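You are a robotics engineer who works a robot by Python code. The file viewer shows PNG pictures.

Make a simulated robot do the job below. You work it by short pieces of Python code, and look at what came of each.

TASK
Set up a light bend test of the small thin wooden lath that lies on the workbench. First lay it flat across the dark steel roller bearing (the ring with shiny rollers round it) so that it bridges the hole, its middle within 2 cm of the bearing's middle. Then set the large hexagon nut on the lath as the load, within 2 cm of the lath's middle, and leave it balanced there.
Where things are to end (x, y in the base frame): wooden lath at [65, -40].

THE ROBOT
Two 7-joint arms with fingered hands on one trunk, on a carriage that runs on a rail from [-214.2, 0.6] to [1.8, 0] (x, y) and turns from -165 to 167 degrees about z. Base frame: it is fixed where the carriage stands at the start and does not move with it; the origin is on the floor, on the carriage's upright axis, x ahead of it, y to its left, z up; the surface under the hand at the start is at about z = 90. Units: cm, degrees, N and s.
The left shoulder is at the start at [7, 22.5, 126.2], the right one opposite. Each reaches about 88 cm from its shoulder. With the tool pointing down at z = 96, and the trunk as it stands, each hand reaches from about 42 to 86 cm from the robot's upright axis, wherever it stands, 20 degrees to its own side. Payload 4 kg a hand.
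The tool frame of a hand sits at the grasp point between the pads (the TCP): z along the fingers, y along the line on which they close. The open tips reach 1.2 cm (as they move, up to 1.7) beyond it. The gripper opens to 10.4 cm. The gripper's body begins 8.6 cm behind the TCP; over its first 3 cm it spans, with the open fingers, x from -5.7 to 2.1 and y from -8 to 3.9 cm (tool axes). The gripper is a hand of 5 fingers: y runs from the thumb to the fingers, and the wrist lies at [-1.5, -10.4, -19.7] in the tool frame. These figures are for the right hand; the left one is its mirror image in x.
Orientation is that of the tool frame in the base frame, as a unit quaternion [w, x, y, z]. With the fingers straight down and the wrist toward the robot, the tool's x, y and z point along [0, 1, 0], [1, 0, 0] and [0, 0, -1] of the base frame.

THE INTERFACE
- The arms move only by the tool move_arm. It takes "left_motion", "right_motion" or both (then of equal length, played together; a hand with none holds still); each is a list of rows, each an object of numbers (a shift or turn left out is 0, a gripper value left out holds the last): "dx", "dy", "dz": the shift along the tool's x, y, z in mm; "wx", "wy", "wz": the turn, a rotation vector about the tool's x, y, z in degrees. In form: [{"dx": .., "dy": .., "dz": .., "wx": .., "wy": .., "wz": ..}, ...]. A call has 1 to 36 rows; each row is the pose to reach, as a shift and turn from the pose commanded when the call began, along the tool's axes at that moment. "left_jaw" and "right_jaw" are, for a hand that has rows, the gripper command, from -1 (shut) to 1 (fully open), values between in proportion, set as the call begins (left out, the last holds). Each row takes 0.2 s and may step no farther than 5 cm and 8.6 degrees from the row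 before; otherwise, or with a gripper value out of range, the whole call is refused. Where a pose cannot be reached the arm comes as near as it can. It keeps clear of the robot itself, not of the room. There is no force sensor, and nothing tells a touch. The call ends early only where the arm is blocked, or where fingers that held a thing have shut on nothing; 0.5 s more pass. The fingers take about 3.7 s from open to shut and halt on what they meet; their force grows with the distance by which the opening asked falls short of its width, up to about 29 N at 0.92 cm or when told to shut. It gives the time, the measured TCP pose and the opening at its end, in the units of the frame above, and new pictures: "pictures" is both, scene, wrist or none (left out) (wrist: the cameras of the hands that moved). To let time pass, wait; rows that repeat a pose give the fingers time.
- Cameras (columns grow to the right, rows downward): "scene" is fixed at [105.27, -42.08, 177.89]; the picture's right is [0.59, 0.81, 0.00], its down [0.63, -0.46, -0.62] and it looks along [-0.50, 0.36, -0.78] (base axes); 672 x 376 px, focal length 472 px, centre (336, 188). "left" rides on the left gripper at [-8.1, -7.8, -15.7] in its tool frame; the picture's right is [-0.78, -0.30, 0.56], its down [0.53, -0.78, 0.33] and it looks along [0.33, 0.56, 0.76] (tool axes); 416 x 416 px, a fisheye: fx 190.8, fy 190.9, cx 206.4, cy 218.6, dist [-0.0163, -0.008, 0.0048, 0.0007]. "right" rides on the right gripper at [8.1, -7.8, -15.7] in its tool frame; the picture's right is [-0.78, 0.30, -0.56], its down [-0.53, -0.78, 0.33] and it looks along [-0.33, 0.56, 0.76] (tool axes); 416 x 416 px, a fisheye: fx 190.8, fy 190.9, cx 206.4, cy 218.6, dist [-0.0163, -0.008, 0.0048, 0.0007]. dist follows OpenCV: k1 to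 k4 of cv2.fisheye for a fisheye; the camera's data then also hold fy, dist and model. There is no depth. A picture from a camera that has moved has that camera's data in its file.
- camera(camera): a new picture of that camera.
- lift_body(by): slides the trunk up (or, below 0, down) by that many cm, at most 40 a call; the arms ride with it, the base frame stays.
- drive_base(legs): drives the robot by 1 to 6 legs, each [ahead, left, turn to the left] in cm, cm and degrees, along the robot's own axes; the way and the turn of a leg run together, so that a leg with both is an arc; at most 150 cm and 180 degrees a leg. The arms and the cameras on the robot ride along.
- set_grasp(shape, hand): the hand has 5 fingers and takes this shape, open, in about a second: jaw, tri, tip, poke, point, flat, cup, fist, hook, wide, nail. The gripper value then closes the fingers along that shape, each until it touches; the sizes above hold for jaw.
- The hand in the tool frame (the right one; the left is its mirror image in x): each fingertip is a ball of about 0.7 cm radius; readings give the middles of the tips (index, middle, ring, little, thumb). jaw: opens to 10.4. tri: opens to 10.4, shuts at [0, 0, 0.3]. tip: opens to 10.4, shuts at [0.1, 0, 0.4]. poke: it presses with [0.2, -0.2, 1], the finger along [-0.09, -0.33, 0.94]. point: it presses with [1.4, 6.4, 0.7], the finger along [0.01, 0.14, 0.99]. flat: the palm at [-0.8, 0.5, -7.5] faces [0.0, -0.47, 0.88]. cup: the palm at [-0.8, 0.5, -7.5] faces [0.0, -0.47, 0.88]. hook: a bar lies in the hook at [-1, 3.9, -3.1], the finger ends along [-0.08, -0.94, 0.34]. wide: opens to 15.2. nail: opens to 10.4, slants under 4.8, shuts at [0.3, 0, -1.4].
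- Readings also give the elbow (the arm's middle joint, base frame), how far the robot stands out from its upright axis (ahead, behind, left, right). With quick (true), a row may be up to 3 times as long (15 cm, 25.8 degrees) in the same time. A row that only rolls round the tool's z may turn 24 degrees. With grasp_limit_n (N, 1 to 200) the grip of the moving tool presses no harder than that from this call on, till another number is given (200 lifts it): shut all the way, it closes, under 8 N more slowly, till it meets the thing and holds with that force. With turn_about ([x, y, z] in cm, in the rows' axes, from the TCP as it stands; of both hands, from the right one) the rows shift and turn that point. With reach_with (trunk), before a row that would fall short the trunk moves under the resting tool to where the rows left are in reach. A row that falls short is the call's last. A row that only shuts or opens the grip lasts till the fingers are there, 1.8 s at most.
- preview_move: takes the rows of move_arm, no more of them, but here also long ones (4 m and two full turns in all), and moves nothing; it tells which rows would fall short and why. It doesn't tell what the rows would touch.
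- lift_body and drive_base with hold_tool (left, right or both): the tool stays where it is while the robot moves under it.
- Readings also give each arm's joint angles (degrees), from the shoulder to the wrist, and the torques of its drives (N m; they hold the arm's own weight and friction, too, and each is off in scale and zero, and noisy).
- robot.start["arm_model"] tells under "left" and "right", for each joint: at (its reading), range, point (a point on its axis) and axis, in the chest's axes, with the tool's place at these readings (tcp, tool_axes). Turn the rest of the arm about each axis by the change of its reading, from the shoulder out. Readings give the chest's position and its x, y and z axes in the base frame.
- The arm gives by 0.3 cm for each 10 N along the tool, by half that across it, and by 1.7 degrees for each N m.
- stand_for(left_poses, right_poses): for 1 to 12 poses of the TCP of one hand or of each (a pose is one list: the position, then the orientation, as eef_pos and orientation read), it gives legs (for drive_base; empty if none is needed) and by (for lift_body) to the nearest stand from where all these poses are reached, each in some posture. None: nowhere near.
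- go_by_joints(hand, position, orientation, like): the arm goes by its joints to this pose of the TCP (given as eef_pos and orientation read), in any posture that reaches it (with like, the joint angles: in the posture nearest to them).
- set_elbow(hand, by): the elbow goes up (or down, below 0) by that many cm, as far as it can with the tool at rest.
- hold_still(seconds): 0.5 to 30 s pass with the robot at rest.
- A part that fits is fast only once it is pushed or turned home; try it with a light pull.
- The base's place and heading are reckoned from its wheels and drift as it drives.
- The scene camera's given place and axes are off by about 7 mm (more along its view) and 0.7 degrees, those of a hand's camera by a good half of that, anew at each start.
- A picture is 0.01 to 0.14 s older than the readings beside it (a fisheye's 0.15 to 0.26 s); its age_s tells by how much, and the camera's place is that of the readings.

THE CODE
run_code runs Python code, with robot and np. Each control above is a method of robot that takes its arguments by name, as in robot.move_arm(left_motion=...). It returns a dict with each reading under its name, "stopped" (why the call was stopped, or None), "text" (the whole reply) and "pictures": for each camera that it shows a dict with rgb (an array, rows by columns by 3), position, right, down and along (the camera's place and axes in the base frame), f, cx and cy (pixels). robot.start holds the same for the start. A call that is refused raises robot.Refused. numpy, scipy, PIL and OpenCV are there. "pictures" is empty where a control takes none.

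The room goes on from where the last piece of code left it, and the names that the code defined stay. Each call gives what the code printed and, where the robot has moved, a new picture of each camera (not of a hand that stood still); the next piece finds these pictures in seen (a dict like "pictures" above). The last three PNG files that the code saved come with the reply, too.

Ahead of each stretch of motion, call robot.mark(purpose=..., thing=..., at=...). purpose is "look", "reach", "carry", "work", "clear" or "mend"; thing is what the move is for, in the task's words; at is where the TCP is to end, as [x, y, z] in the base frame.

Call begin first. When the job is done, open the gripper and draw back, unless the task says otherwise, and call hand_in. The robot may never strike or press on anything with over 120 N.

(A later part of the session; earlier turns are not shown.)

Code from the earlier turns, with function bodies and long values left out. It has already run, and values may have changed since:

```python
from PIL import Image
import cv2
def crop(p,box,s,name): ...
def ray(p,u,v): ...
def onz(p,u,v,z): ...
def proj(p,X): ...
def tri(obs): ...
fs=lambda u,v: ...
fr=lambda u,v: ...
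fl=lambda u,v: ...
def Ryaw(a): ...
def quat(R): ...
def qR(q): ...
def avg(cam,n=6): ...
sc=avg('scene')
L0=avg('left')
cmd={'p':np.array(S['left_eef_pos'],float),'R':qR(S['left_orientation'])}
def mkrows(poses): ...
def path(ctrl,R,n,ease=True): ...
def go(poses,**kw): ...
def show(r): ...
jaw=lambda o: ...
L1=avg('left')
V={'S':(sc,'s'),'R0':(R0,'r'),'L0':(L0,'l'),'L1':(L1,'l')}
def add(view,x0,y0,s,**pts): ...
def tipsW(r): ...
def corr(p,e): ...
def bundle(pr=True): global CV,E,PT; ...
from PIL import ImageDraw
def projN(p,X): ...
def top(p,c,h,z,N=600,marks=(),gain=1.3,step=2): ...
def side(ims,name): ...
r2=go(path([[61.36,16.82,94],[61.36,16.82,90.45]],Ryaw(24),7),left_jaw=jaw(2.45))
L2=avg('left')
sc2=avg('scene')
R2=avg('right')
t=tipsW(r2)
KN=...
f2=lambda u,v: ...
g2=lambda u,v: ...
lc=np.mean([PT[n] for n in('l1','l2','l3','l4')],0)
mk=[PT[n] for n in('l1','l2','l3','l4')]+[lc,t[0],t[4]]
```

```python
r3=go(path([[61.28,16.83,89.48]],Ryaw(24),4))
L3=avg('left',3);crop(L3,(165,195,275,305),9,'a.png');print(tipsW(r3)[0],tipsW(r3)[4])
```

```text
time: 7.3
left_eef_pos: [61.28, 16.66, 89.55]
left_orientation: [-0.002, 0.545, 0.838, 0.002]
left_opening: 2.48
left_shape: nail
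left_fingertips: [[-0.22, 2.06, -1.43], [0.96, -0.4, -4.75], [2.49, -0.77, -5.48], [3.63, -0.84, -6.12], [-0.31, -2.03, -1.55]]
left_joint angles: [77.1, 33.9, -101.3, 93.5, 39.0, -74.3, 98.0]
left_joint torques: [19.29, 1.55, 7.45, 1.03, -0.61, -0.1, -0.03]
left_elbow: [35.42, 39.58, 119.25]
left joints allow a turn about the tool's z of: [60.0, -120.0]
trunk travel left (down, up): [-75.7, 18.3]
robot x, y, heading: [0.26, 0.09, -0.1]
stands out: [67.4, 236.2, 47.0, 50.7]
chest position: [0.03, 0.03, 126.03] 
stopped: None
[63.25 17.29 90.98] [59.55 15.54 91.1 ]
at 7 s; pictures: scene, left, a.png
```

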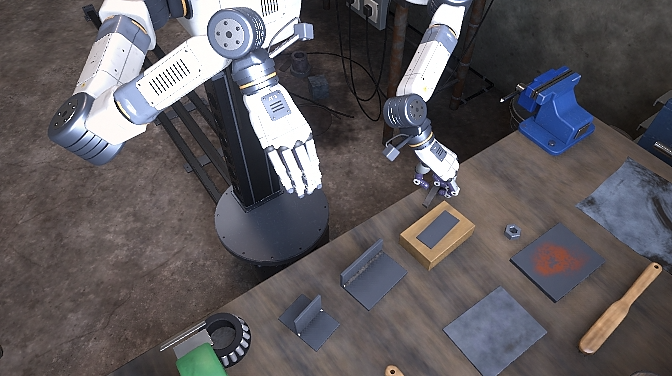

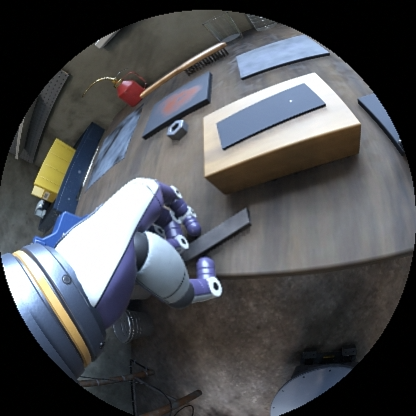

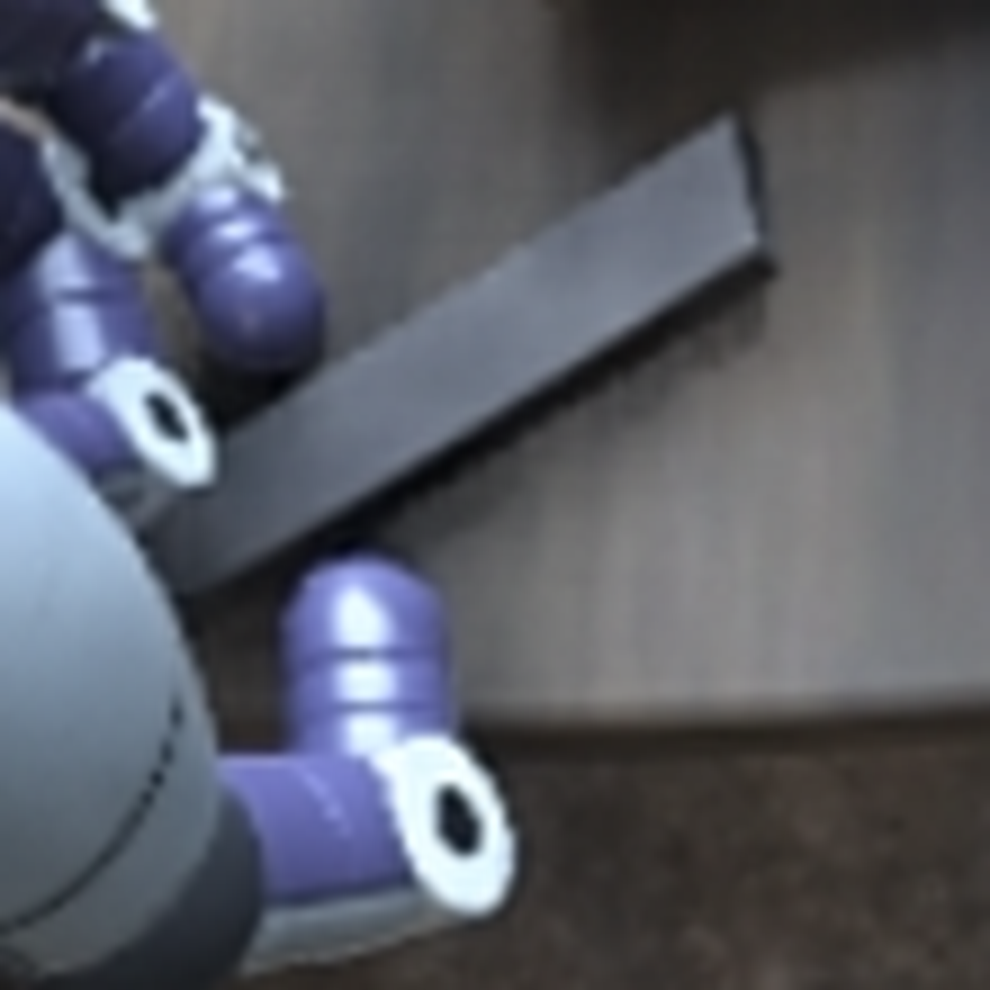

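```python
r4=go(path([[61.28,16.83,89.28]],Ryaw(24),1))
print(tipsW(r4)[0],tipsW(r4)[4])
```

```text
time: 7.7
left_eef_pos: [61.35, 16.66, 89.41]
left_orientation: [-0.001, 0.545, 0.838, 0.002]
left_opening: 2.49
left_shape: nail
left_fingertips: [[-0.22, 2.06, -1.43], [0.96, -0.4, -4.75], [2.49, -0.77, -5.48], [3.63, -0.84, -6.12], [-0.31, -2.03, -1.55]]
left_joint angles: [77.6, 33.7, -102.2, 93.4, 39.2, -73.9, 98.4]
left_joint torques: [20.08, 0.58, 7.14, 0.97, -0.46, -0.1, 0.05]
left_elbow: [35.76, 39.64, 119.44]
left joints allow a turn about the tool's z of: [60.0, -120.0]
trunk travel left (down, up): [-75.7, 18.3]
robot x, y, heading: [0.26, 0.09, -0.1]
stands out: [67.4, 236.2, 47.0, 50.7]
chest position: [0.03, 0.03, 126.04] 
stopped: None
[63.32 17.29 90.84] [59.62 15.55 90.95]
at 8 s; pictures: scene
```

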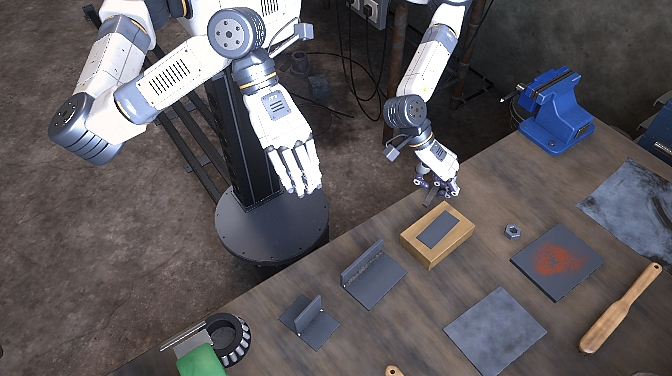

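```python
r4=go(path([[61.28,16.83,89.03]],Ryaw(24),1))
print(tipsW(r4)[0],tipsW(r4)[4])
```

```text
time: 8.2
left_eef_pos: [61.45, 16.74, 89.3]
left_orientation: [-0.002, 0.544, 0.839, 0.002]
left_opening: 2.51
left_shape: nail
left_fingertips: [[-0.22, 2.06, -1.43], [0.96, -0.4, -4.75], [2.49, -0.77, -5.48], [3.63, -0.84, -6.12], [-0.31, -2.03, -1.55]]
left_joint angles: [77.4, 33.7, -102.1, 93.3, 39.0, -73.8, 98.5]
left_joint torques: [17.89, 0.25, 6.71, 0.96, -0.28, 0.0, 0.01]
left_elbow: [35.76, 39.67, 119.33]
left joints allow a turn about the tool's z of: [60.0, -120.0]
trunk travel left (down, up): [-75.7, 18.3]
robot x, y, heading: [0.26, 0.09, -0.1]
stands out: [67.4, 236.2, 47.0, 50.7]
chest position: [-0.02, 0.03, 126.05] 
stopped: None
[63.42 17.37 90.73] [59.73 15.62 90.85]
at 8 s; pictures: scene
```

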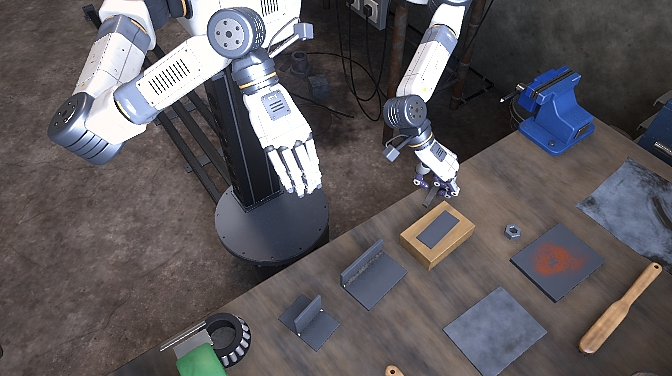

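```python
r5=go([(cmd['p'],cmd['R'])],left_jaw=-1,grasp_limit_n=5)
L5=avg('left',3);crop(L5,(165,195,275,305),9,'a.png');crop(avg('scene',3),(405,150,475,220),14,'b.png')
```

```text
time: 9.6
left_eef_pos: [61.48, 16.79, 89.29]
left_orientation: [0.001, 0.544, 0.839, -0.001]
left_opening: 1.25
left_shape: nail
left_fingertips: [[-0.45, 1.26, -1.38], [0.87, -0.46, -5.1], [2.51, -0.67, -5.99], [3.64, -0.69, -6.53], [-0.26, -1.45, -1.61]]
left_joint angles: [77.4, 33.9, -102.0, 93.3, 39.1, -73.4, 98.5]
left_joint torques: [17.82, 1.15, 6.32, 1.56, -0.16, -0.09, -0.01]
left_elbow: [35.07, 39.9, 119.57]
left joints allow a turn about the tool's z of: [60.0, -120.0]
trunk travel left (down, up): [-75.7, 18.3]
robot x, y, heading: [0.26, 0.09, -0.1]
stands out: [67.0, 236.2, 47.1, 50.7]
chest position: [-0.02, 0.03, 126.04] 
stopped: None
at 10 s; pictures: scene, left, a.png, b.png
```

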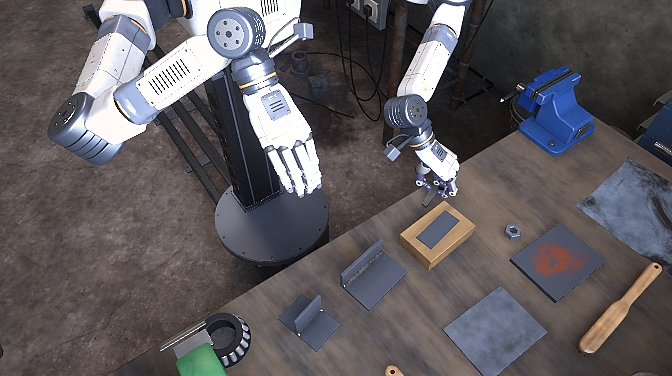

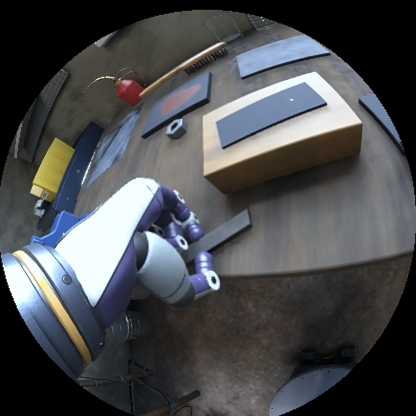

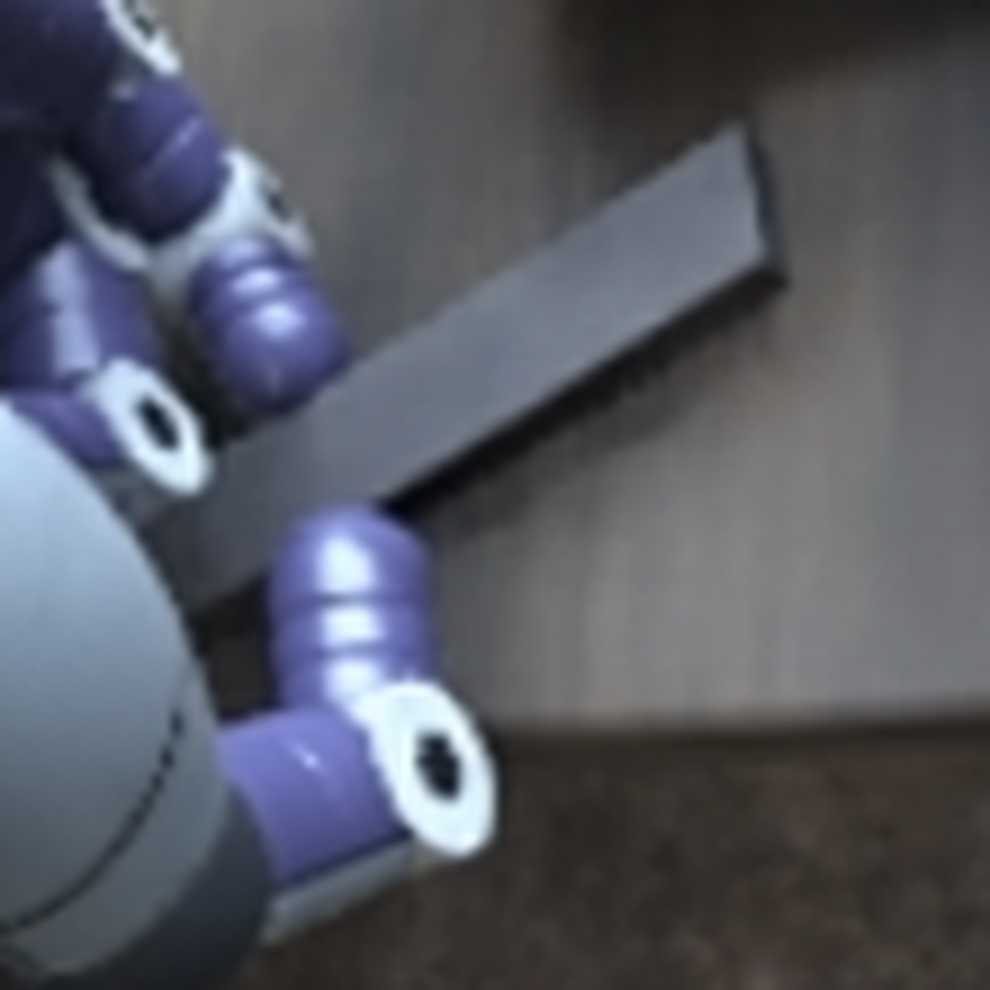

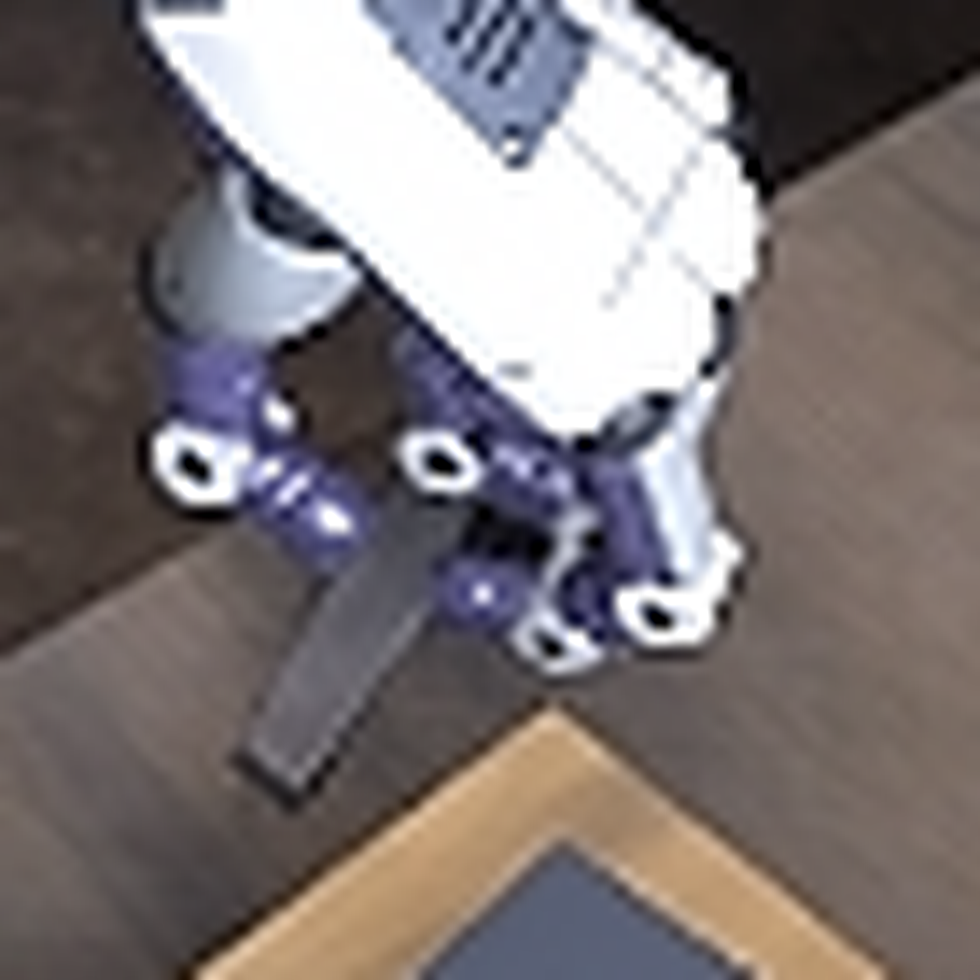

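```python
robot.mark(purpose='carry',thing='wooden lath',at=[65,-40,93])
p0=cmd['p'].copy()
r6=go([(p0+[0,0,h],cmd['R']) for h in (0.5,1.3,2.1,2.9,3.6)])
L6=avg('left',3);crop(L6,(165,195,275,305),9,'a.png');sc6=avg('scene',3);crop(sc6,(405,140,475,210),14,'b.png')
```

```text
time: 11.1
left_eef_pos: [61.33, 16.5, 92.62]
left_orientation: [-0.001, 0.544, 0.839, -0.001]
left_opening: 1.11
left_shape: nail
left_fingertips: [[-0.29, 1.21, -1.24], [0.87, -0.22, -5.7], [2.47, -0.55, -6.4], [3.7, -0.57, -6.89], [-0.29, -1.42, -1.45]]
left_joint angles: [79.9, 35.0, -99.9, 96.1, 41.8, -76.8, 96.7]
left_joint torques: [20.25, 1.06, 7.74, 1.06, -0.48, -0.19, -0.06]
left_elbow: [35.77, 40.2, 120.71]
left joints allow a turn about the tool's z of: [60.0, -120.0]
trunk travel left (down, up): [-75.7, 18.3]
robot x, y, heading: [0.26, 0.09, -0.1]
stands out: [66.8, 236.2, 47.5, 50.7]
chest position: [0.03, 0.03, 126.04] 
stopped: None
at 11 s; pictures: scene, left, a.png, b.png
```

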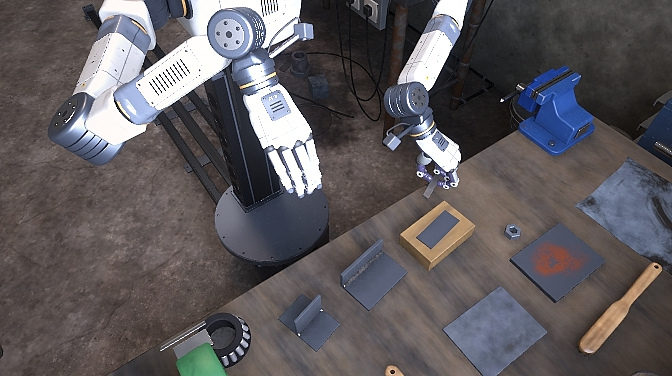

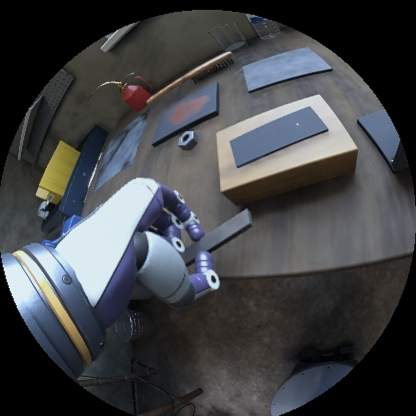

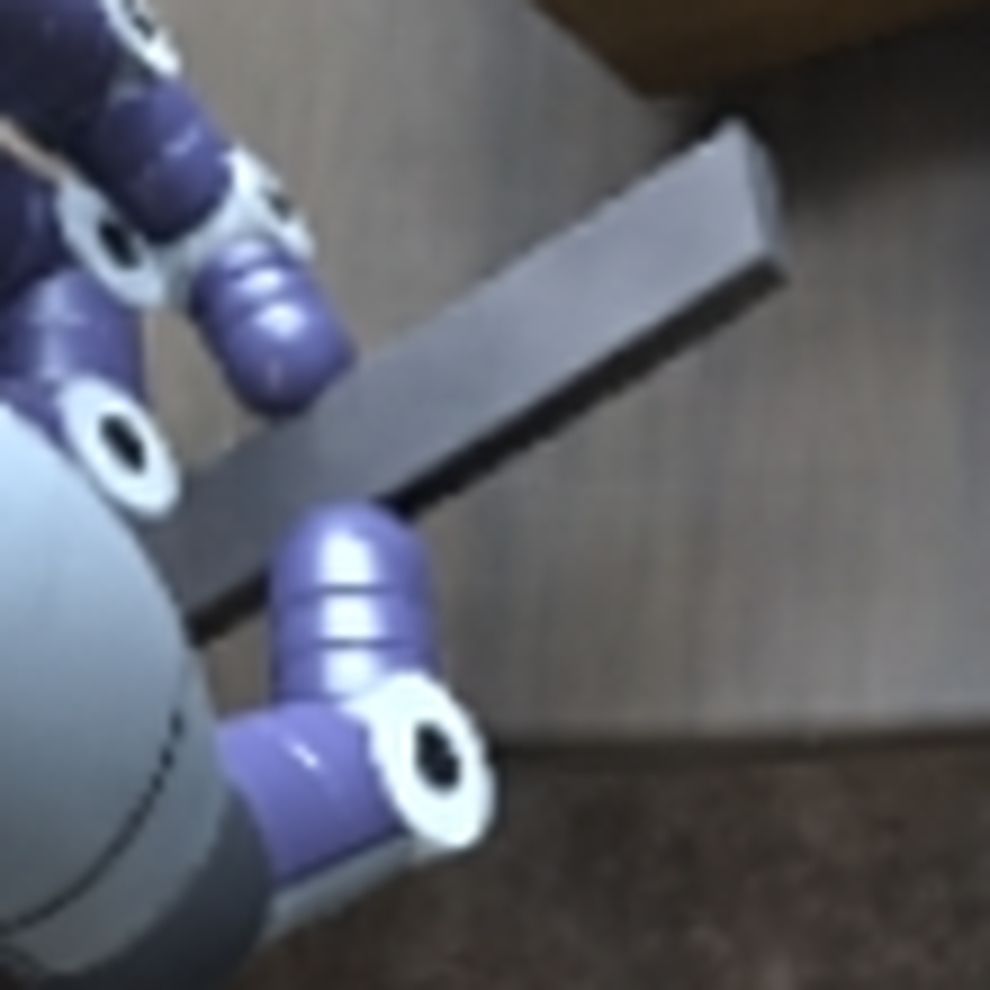

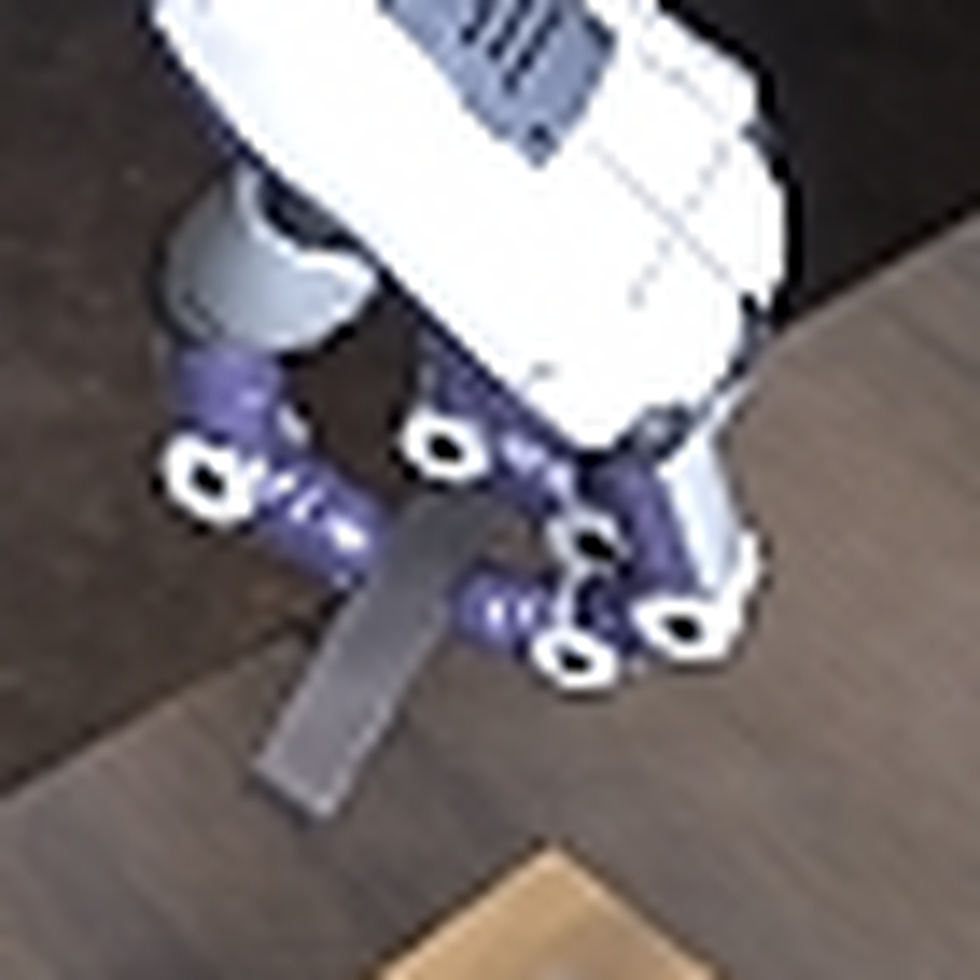

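```python
r7=go(path([[61.4,17,99],[64.3,20.5,103]],Ryaw(24),9))
if r7['stopped'] is None and r7['left_opening']>0.9:
    r8=robot.drive_base(legs=[[0,0,-45]]);print(r8['text'])
    L8=avg('left');R8=avg('right');sc8=avg('scene')
    crop(L8,(0,0,416,416),3,'a.png');crop(R8,(0,0,416,416),3,'b.png');crop(sc8,(140,170,380,376),5,'c.png')
```

```text
time: 13.4
left_eef_pos: [64.36, 20.35, 103.01]
left_orientation: [-0.001, 0.544, 0.839, -0.002]
left_opening: 1.13
left_shape: nail
left_fingertips: [[-0.32, 1.22, -1.44], [0.87, -0.22, -5.7], [2.47, -0.55, -6.4], [3.7, -0.57, -6.89], [-0.15, -1.4, -1.53]]
left_joint angles: [89.9, 39.6, -95.6, 95.0, 52.6, -79.1, 85.0]
left_joint torques: [20.32, 0.77, 8.01, 0.56, -0.63, 0.0, 0.0]
left_elbow: [34.27, 42.66, 126.24]
left joints allow a turn about the tool's z of: [160.0, -120.0]
trunk travel left (down, up): [-75.7, 18.3]
robot x, y, heading: [0.26, 0.09, -0.1]
stands out: [69.8, 236.2, 49.6, 50.8]
chest position: [0.04, 0.03, 126.08] 
stopped: None
time: 16.6
left_eef_pos: [63.29, -22.85, 103.04]
left_orientation: [-0.002, 0.784, 0.62, -0.001]
left_opening: 0.0
left_shape: nail
left_fingertips: [[-0.5, 0.36, -1.4], [0.8, -0.48, -5.6], [2.42, -0.56, -6.29], [3.62, -0.68, -6.85], [-0.2, -0.63, -1.47]]
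left_joint angles: [89.9, 39.6, -95.7, 95.0, 52.5, -79.1, 85.0]
left_joint torques: [20.04, 0.46, 7.81, 0.04, -0.56, -0.06, 0.02]
left_elbow: [53.34, 12.93, 126.06]
right_eef_pos: [35.33, -49.04, 119.03]
right_orientation: [0.0, 0.897, 0.442, 0.0]
right_opening: 10.37
right_shape: jaw
right_fingertips: [[0.62, 5.76, 0.26], [-1.09, 5.92, 0.36], [-2.79, 5.9, 0.01], [-4.31, 5.71, -1.92], [-0.01, -5.91, 0.13]]
right_joint angles: [79.1, 39.5, -53.1, 107.1, -123.3, 101.1, -127.6]
right_joint torques: [21.04, 1.38, 3.87, 0.09, -0.67, -0.88, 0.28]
right_elbow: [0.82, -54.4, 122.21]
trunk travel left (down, up): [-75.7, 18.3]
robot x, y, heading: [0.15, 0.15, -37.7]
stands out: [69.2, 195.6, 49.6, 153.1]
chest position: [-0.1, 0.0, 126.15]
chest axes: [[0.7939, -0.608, 0.0002], [0.608, 0.7939, 0.0006], [-0.0005, -0.0004, 1.0]]
stopped in leg 1: the held thing left the tool; the commanded pose is now the measured one
at 17 s; pictures: scene, right, left, a.png, b.png, c.png
```

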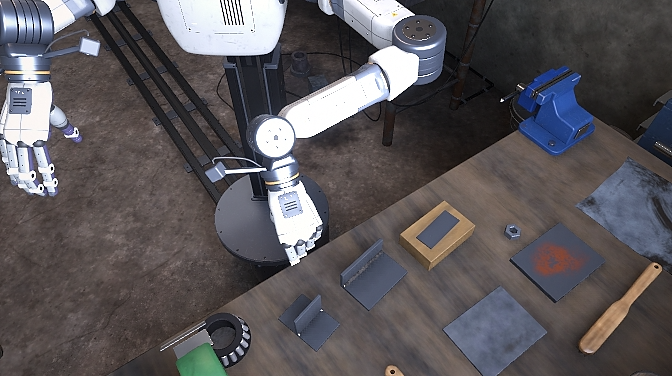

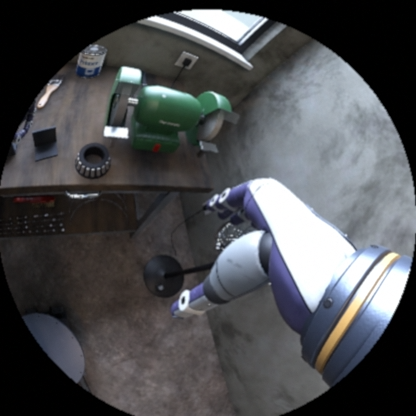

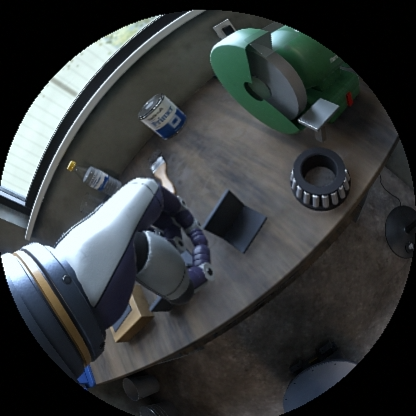

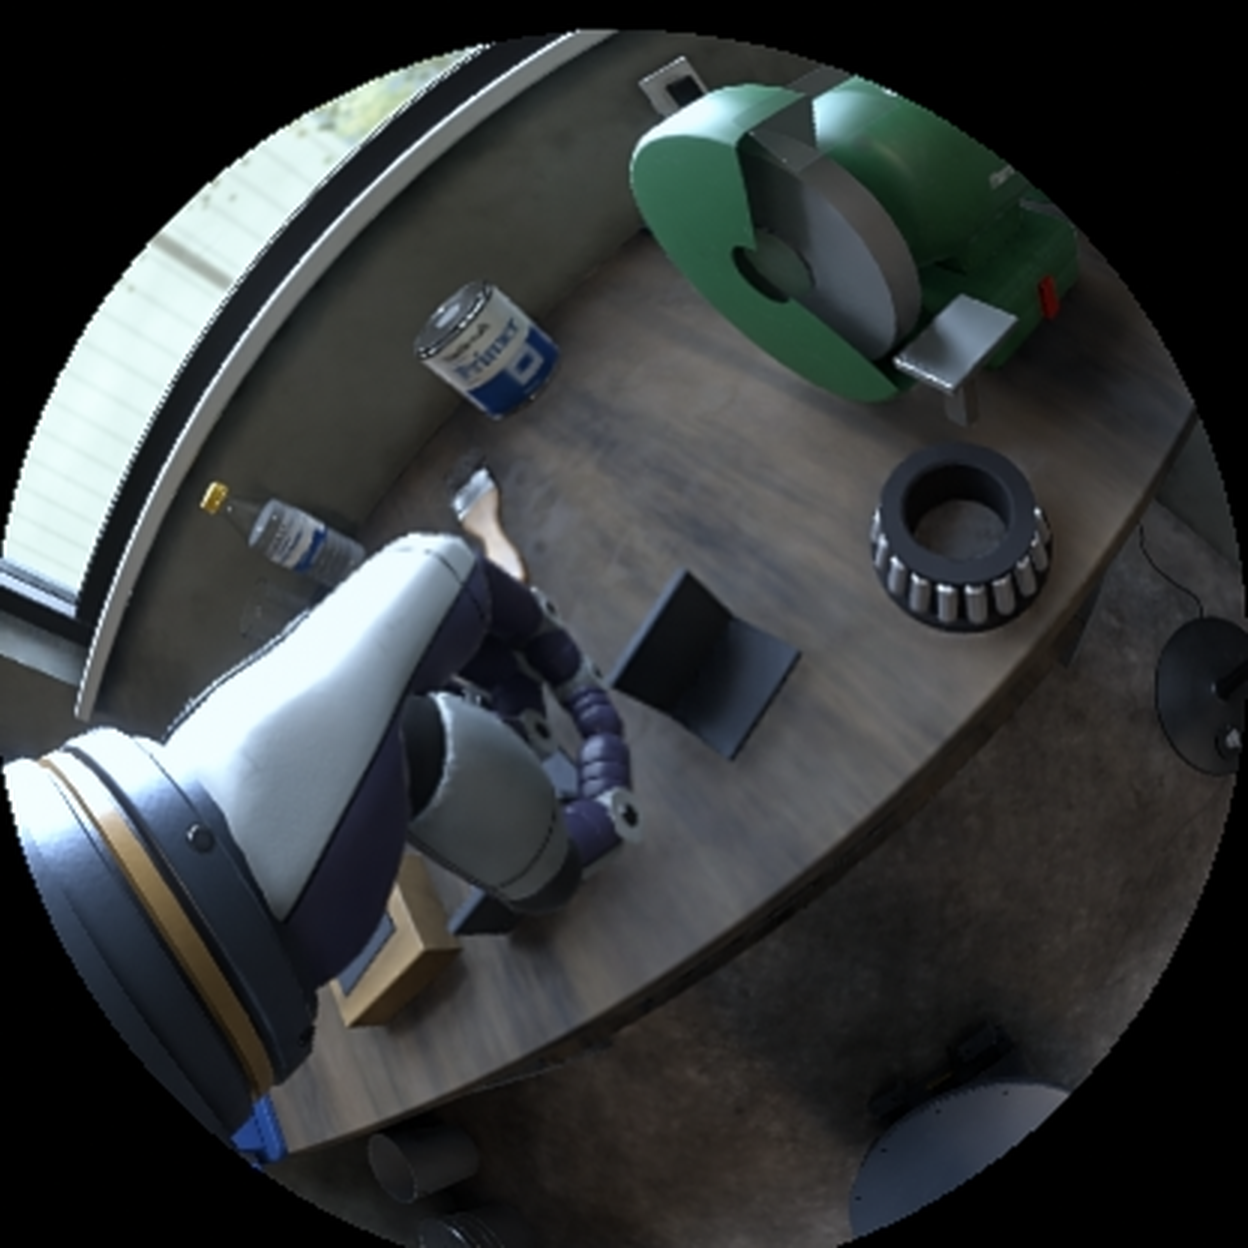

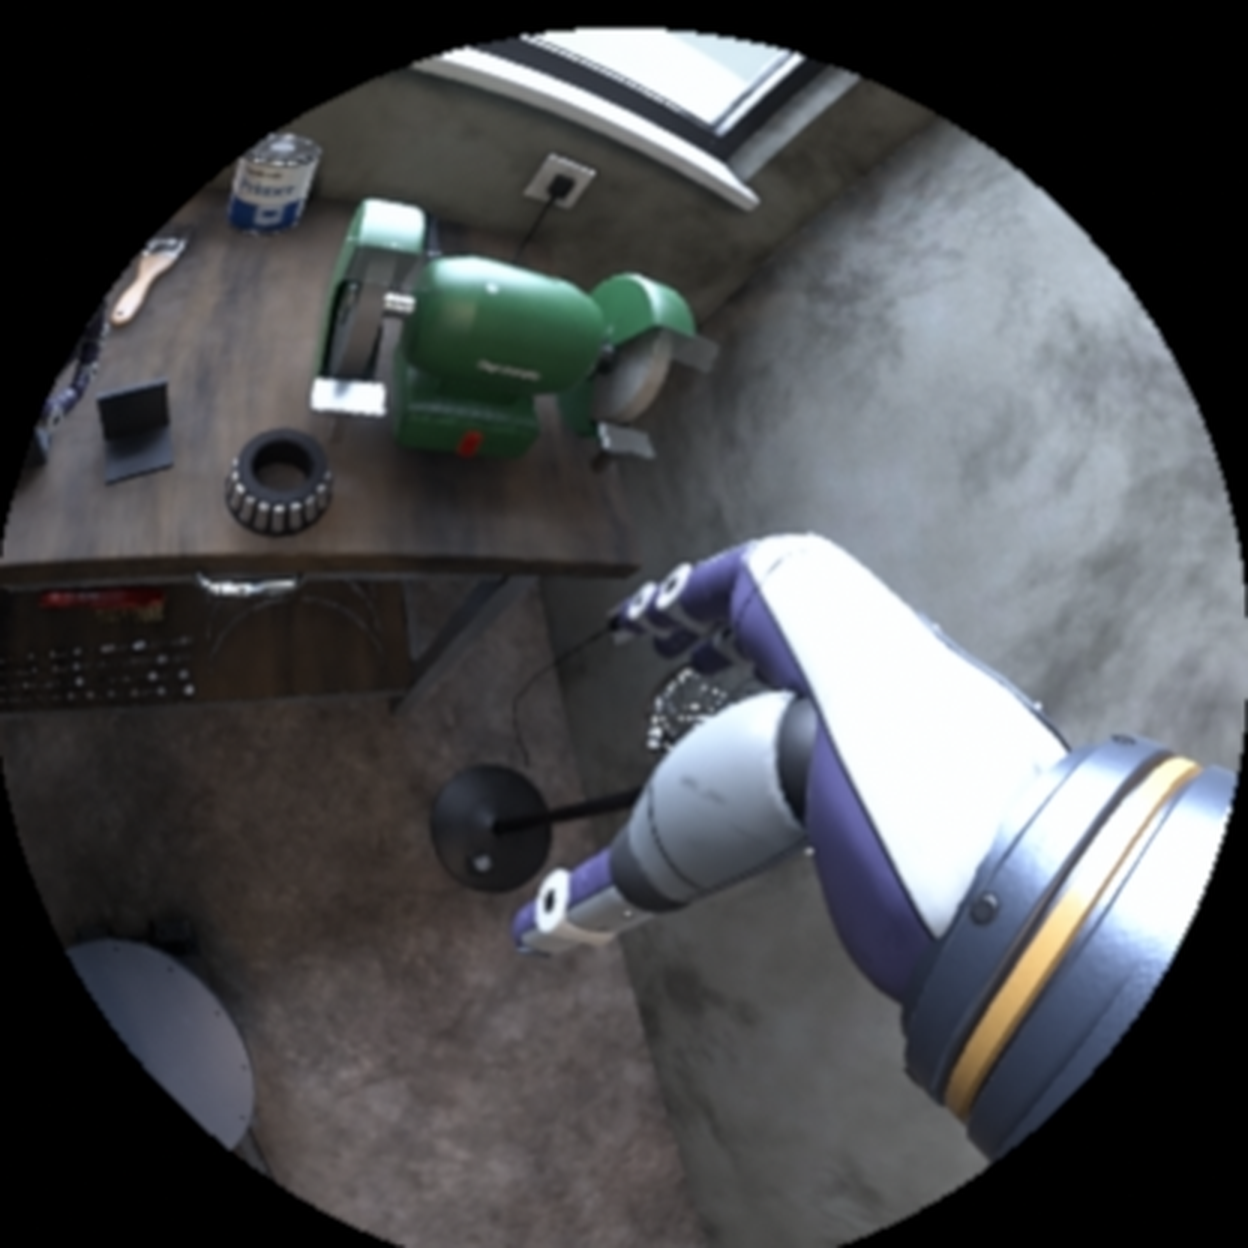

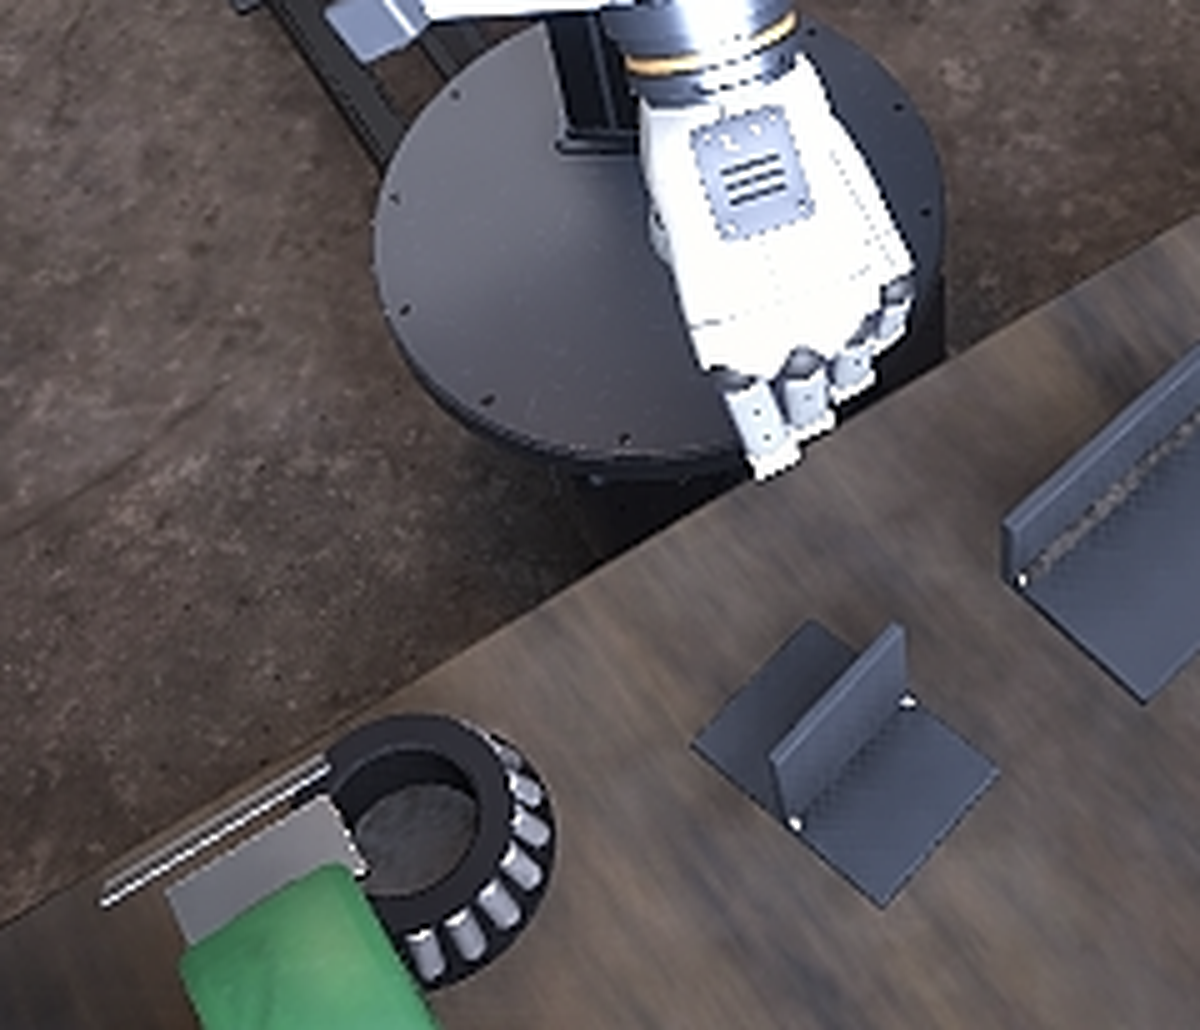

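```python
a=np.asarray(sc['rgb'],float);b=np.asarray(sc8['rgb'],float)
g=np.median(a[250:,450:]/np.maximum(b[250:,450:],1));print(g)
d=dict(rgb=np.clip(128+4*(b*g-a),0,255));crop(d,(0,0,672,376),2,'a.png')
def gam(p,k=.6): return dict(p,rgb=255*(np.asarray(p['rgb'],float)/255)**k)
crop(gam(L8),(80,200,400,416),4,'b.png');crop(gam(sc8,.8),(200,140,500,340),5,'c.png')
```

```text
1.1097393689986284
at 17 s; pictures: a.png, b.png, c.png
```

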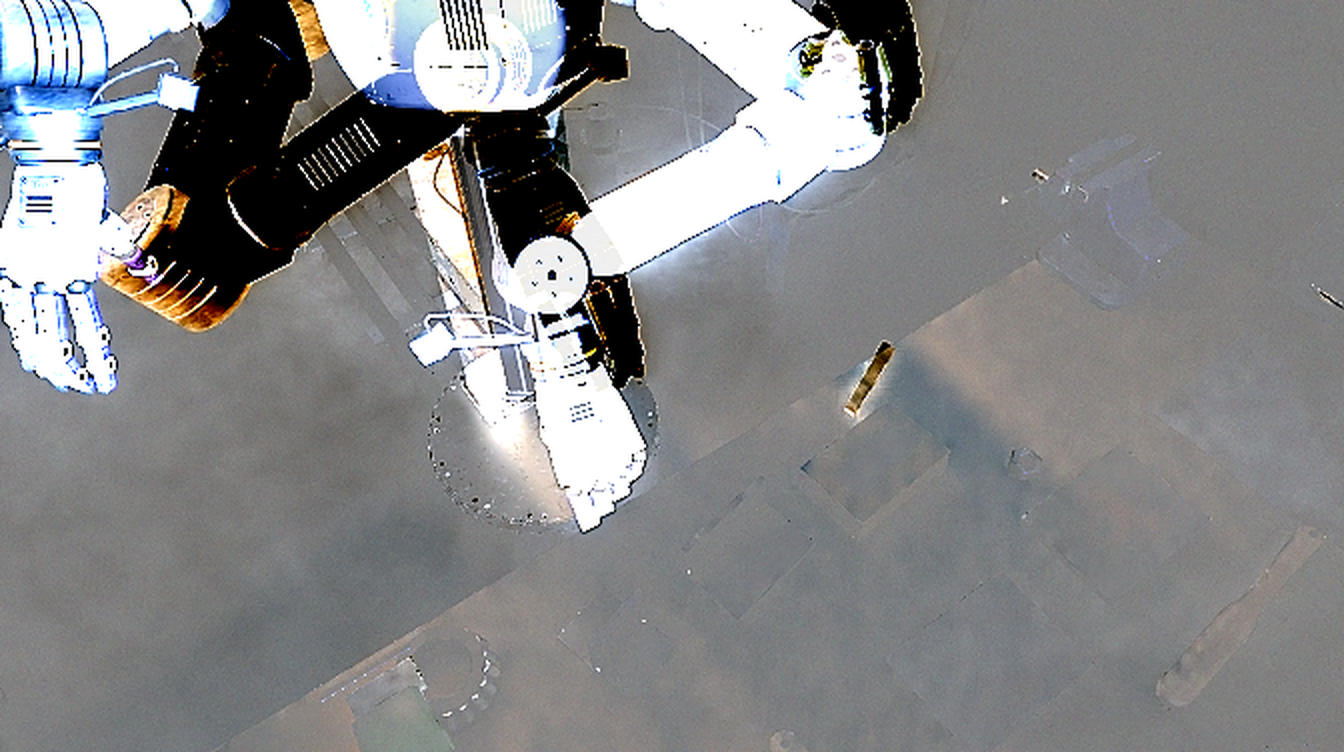

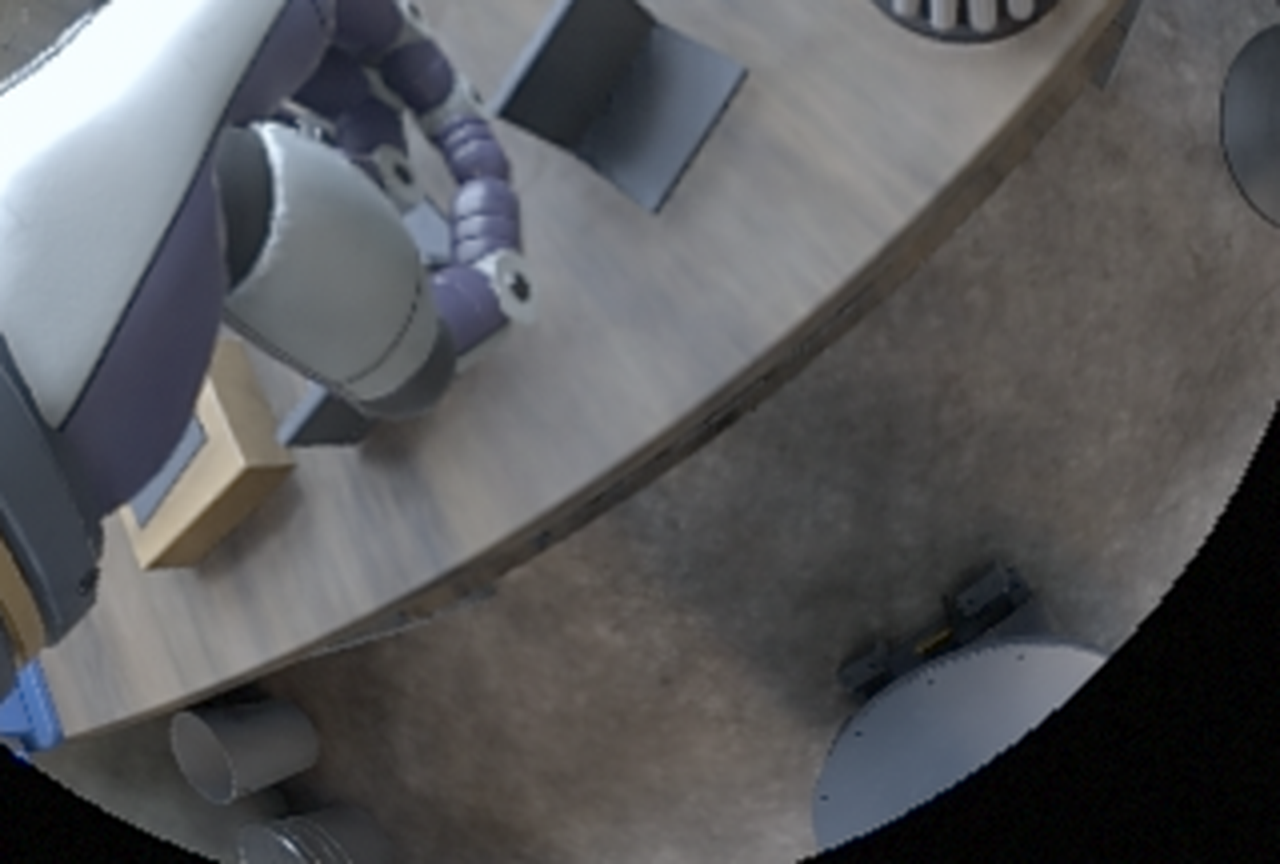

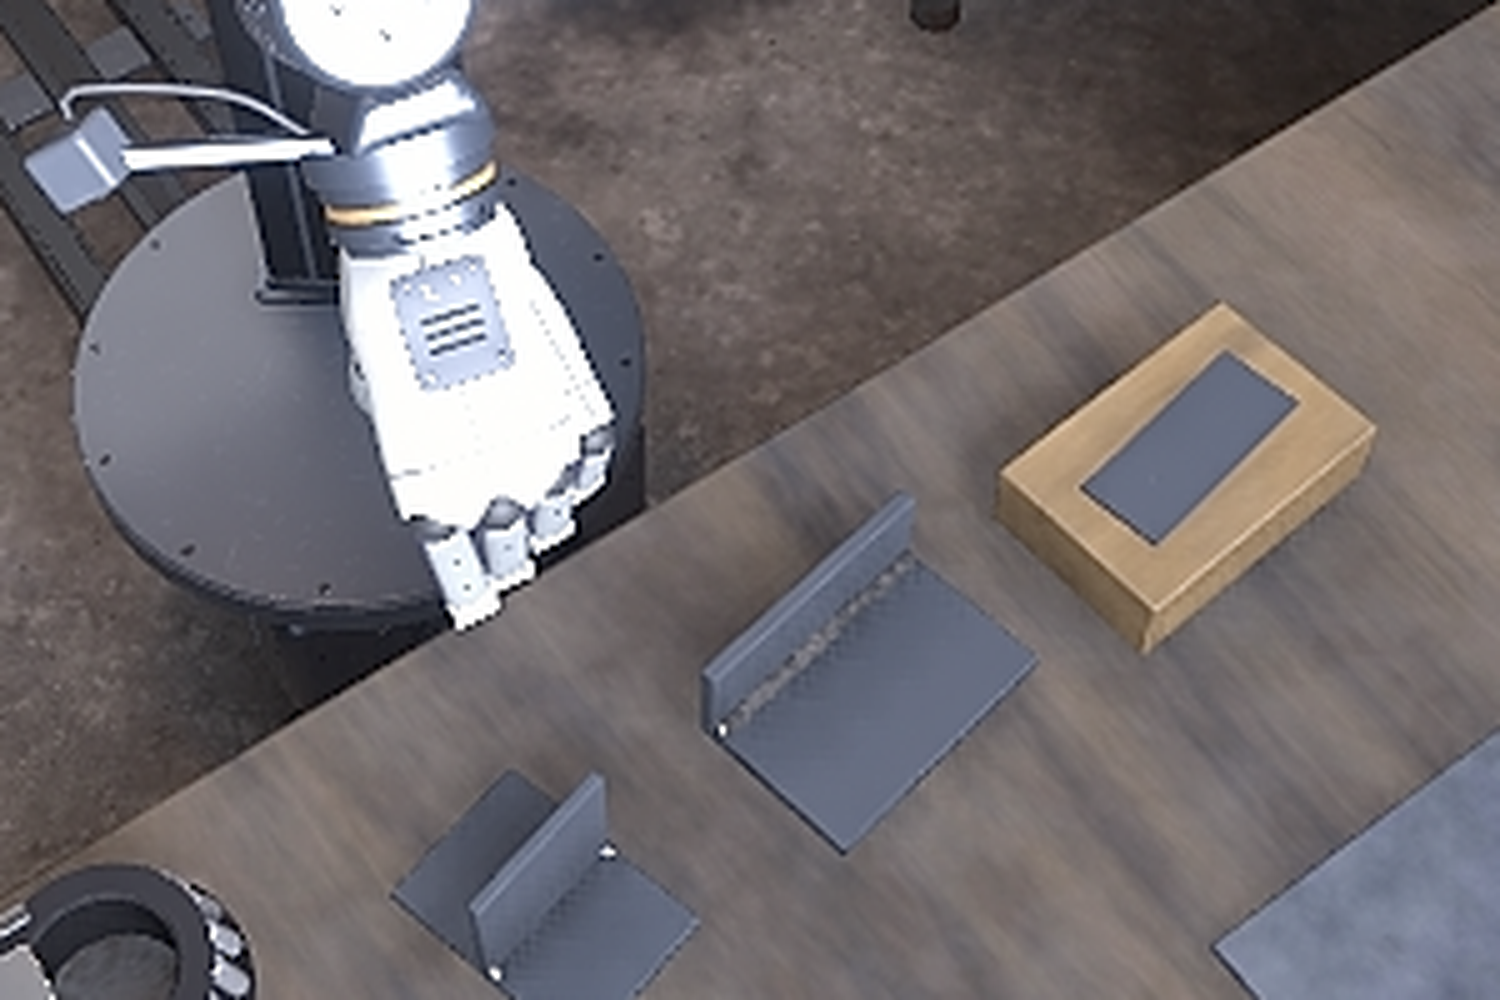

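```python
L8=avg('left',20);R8=avg('right',20)
cL8=corr(L8,E['l']);cR8=corr(R8,E['r'])
side([top(gam(p),(45,-5),60,0,N=800,gain=1.6,step=10) for p in (cL8,CV['L1'])],'a.png')
side([top(gam(p),(45,-5),60,0,N=800,gain=1.6,step=10) for p in (cR8,CV['R0'])],'b.png')
crop(gam(R8),(0,90,150,340),5,'c.png')
```

```text
at 17 s; pictures: a.png, b.png, c.png
```

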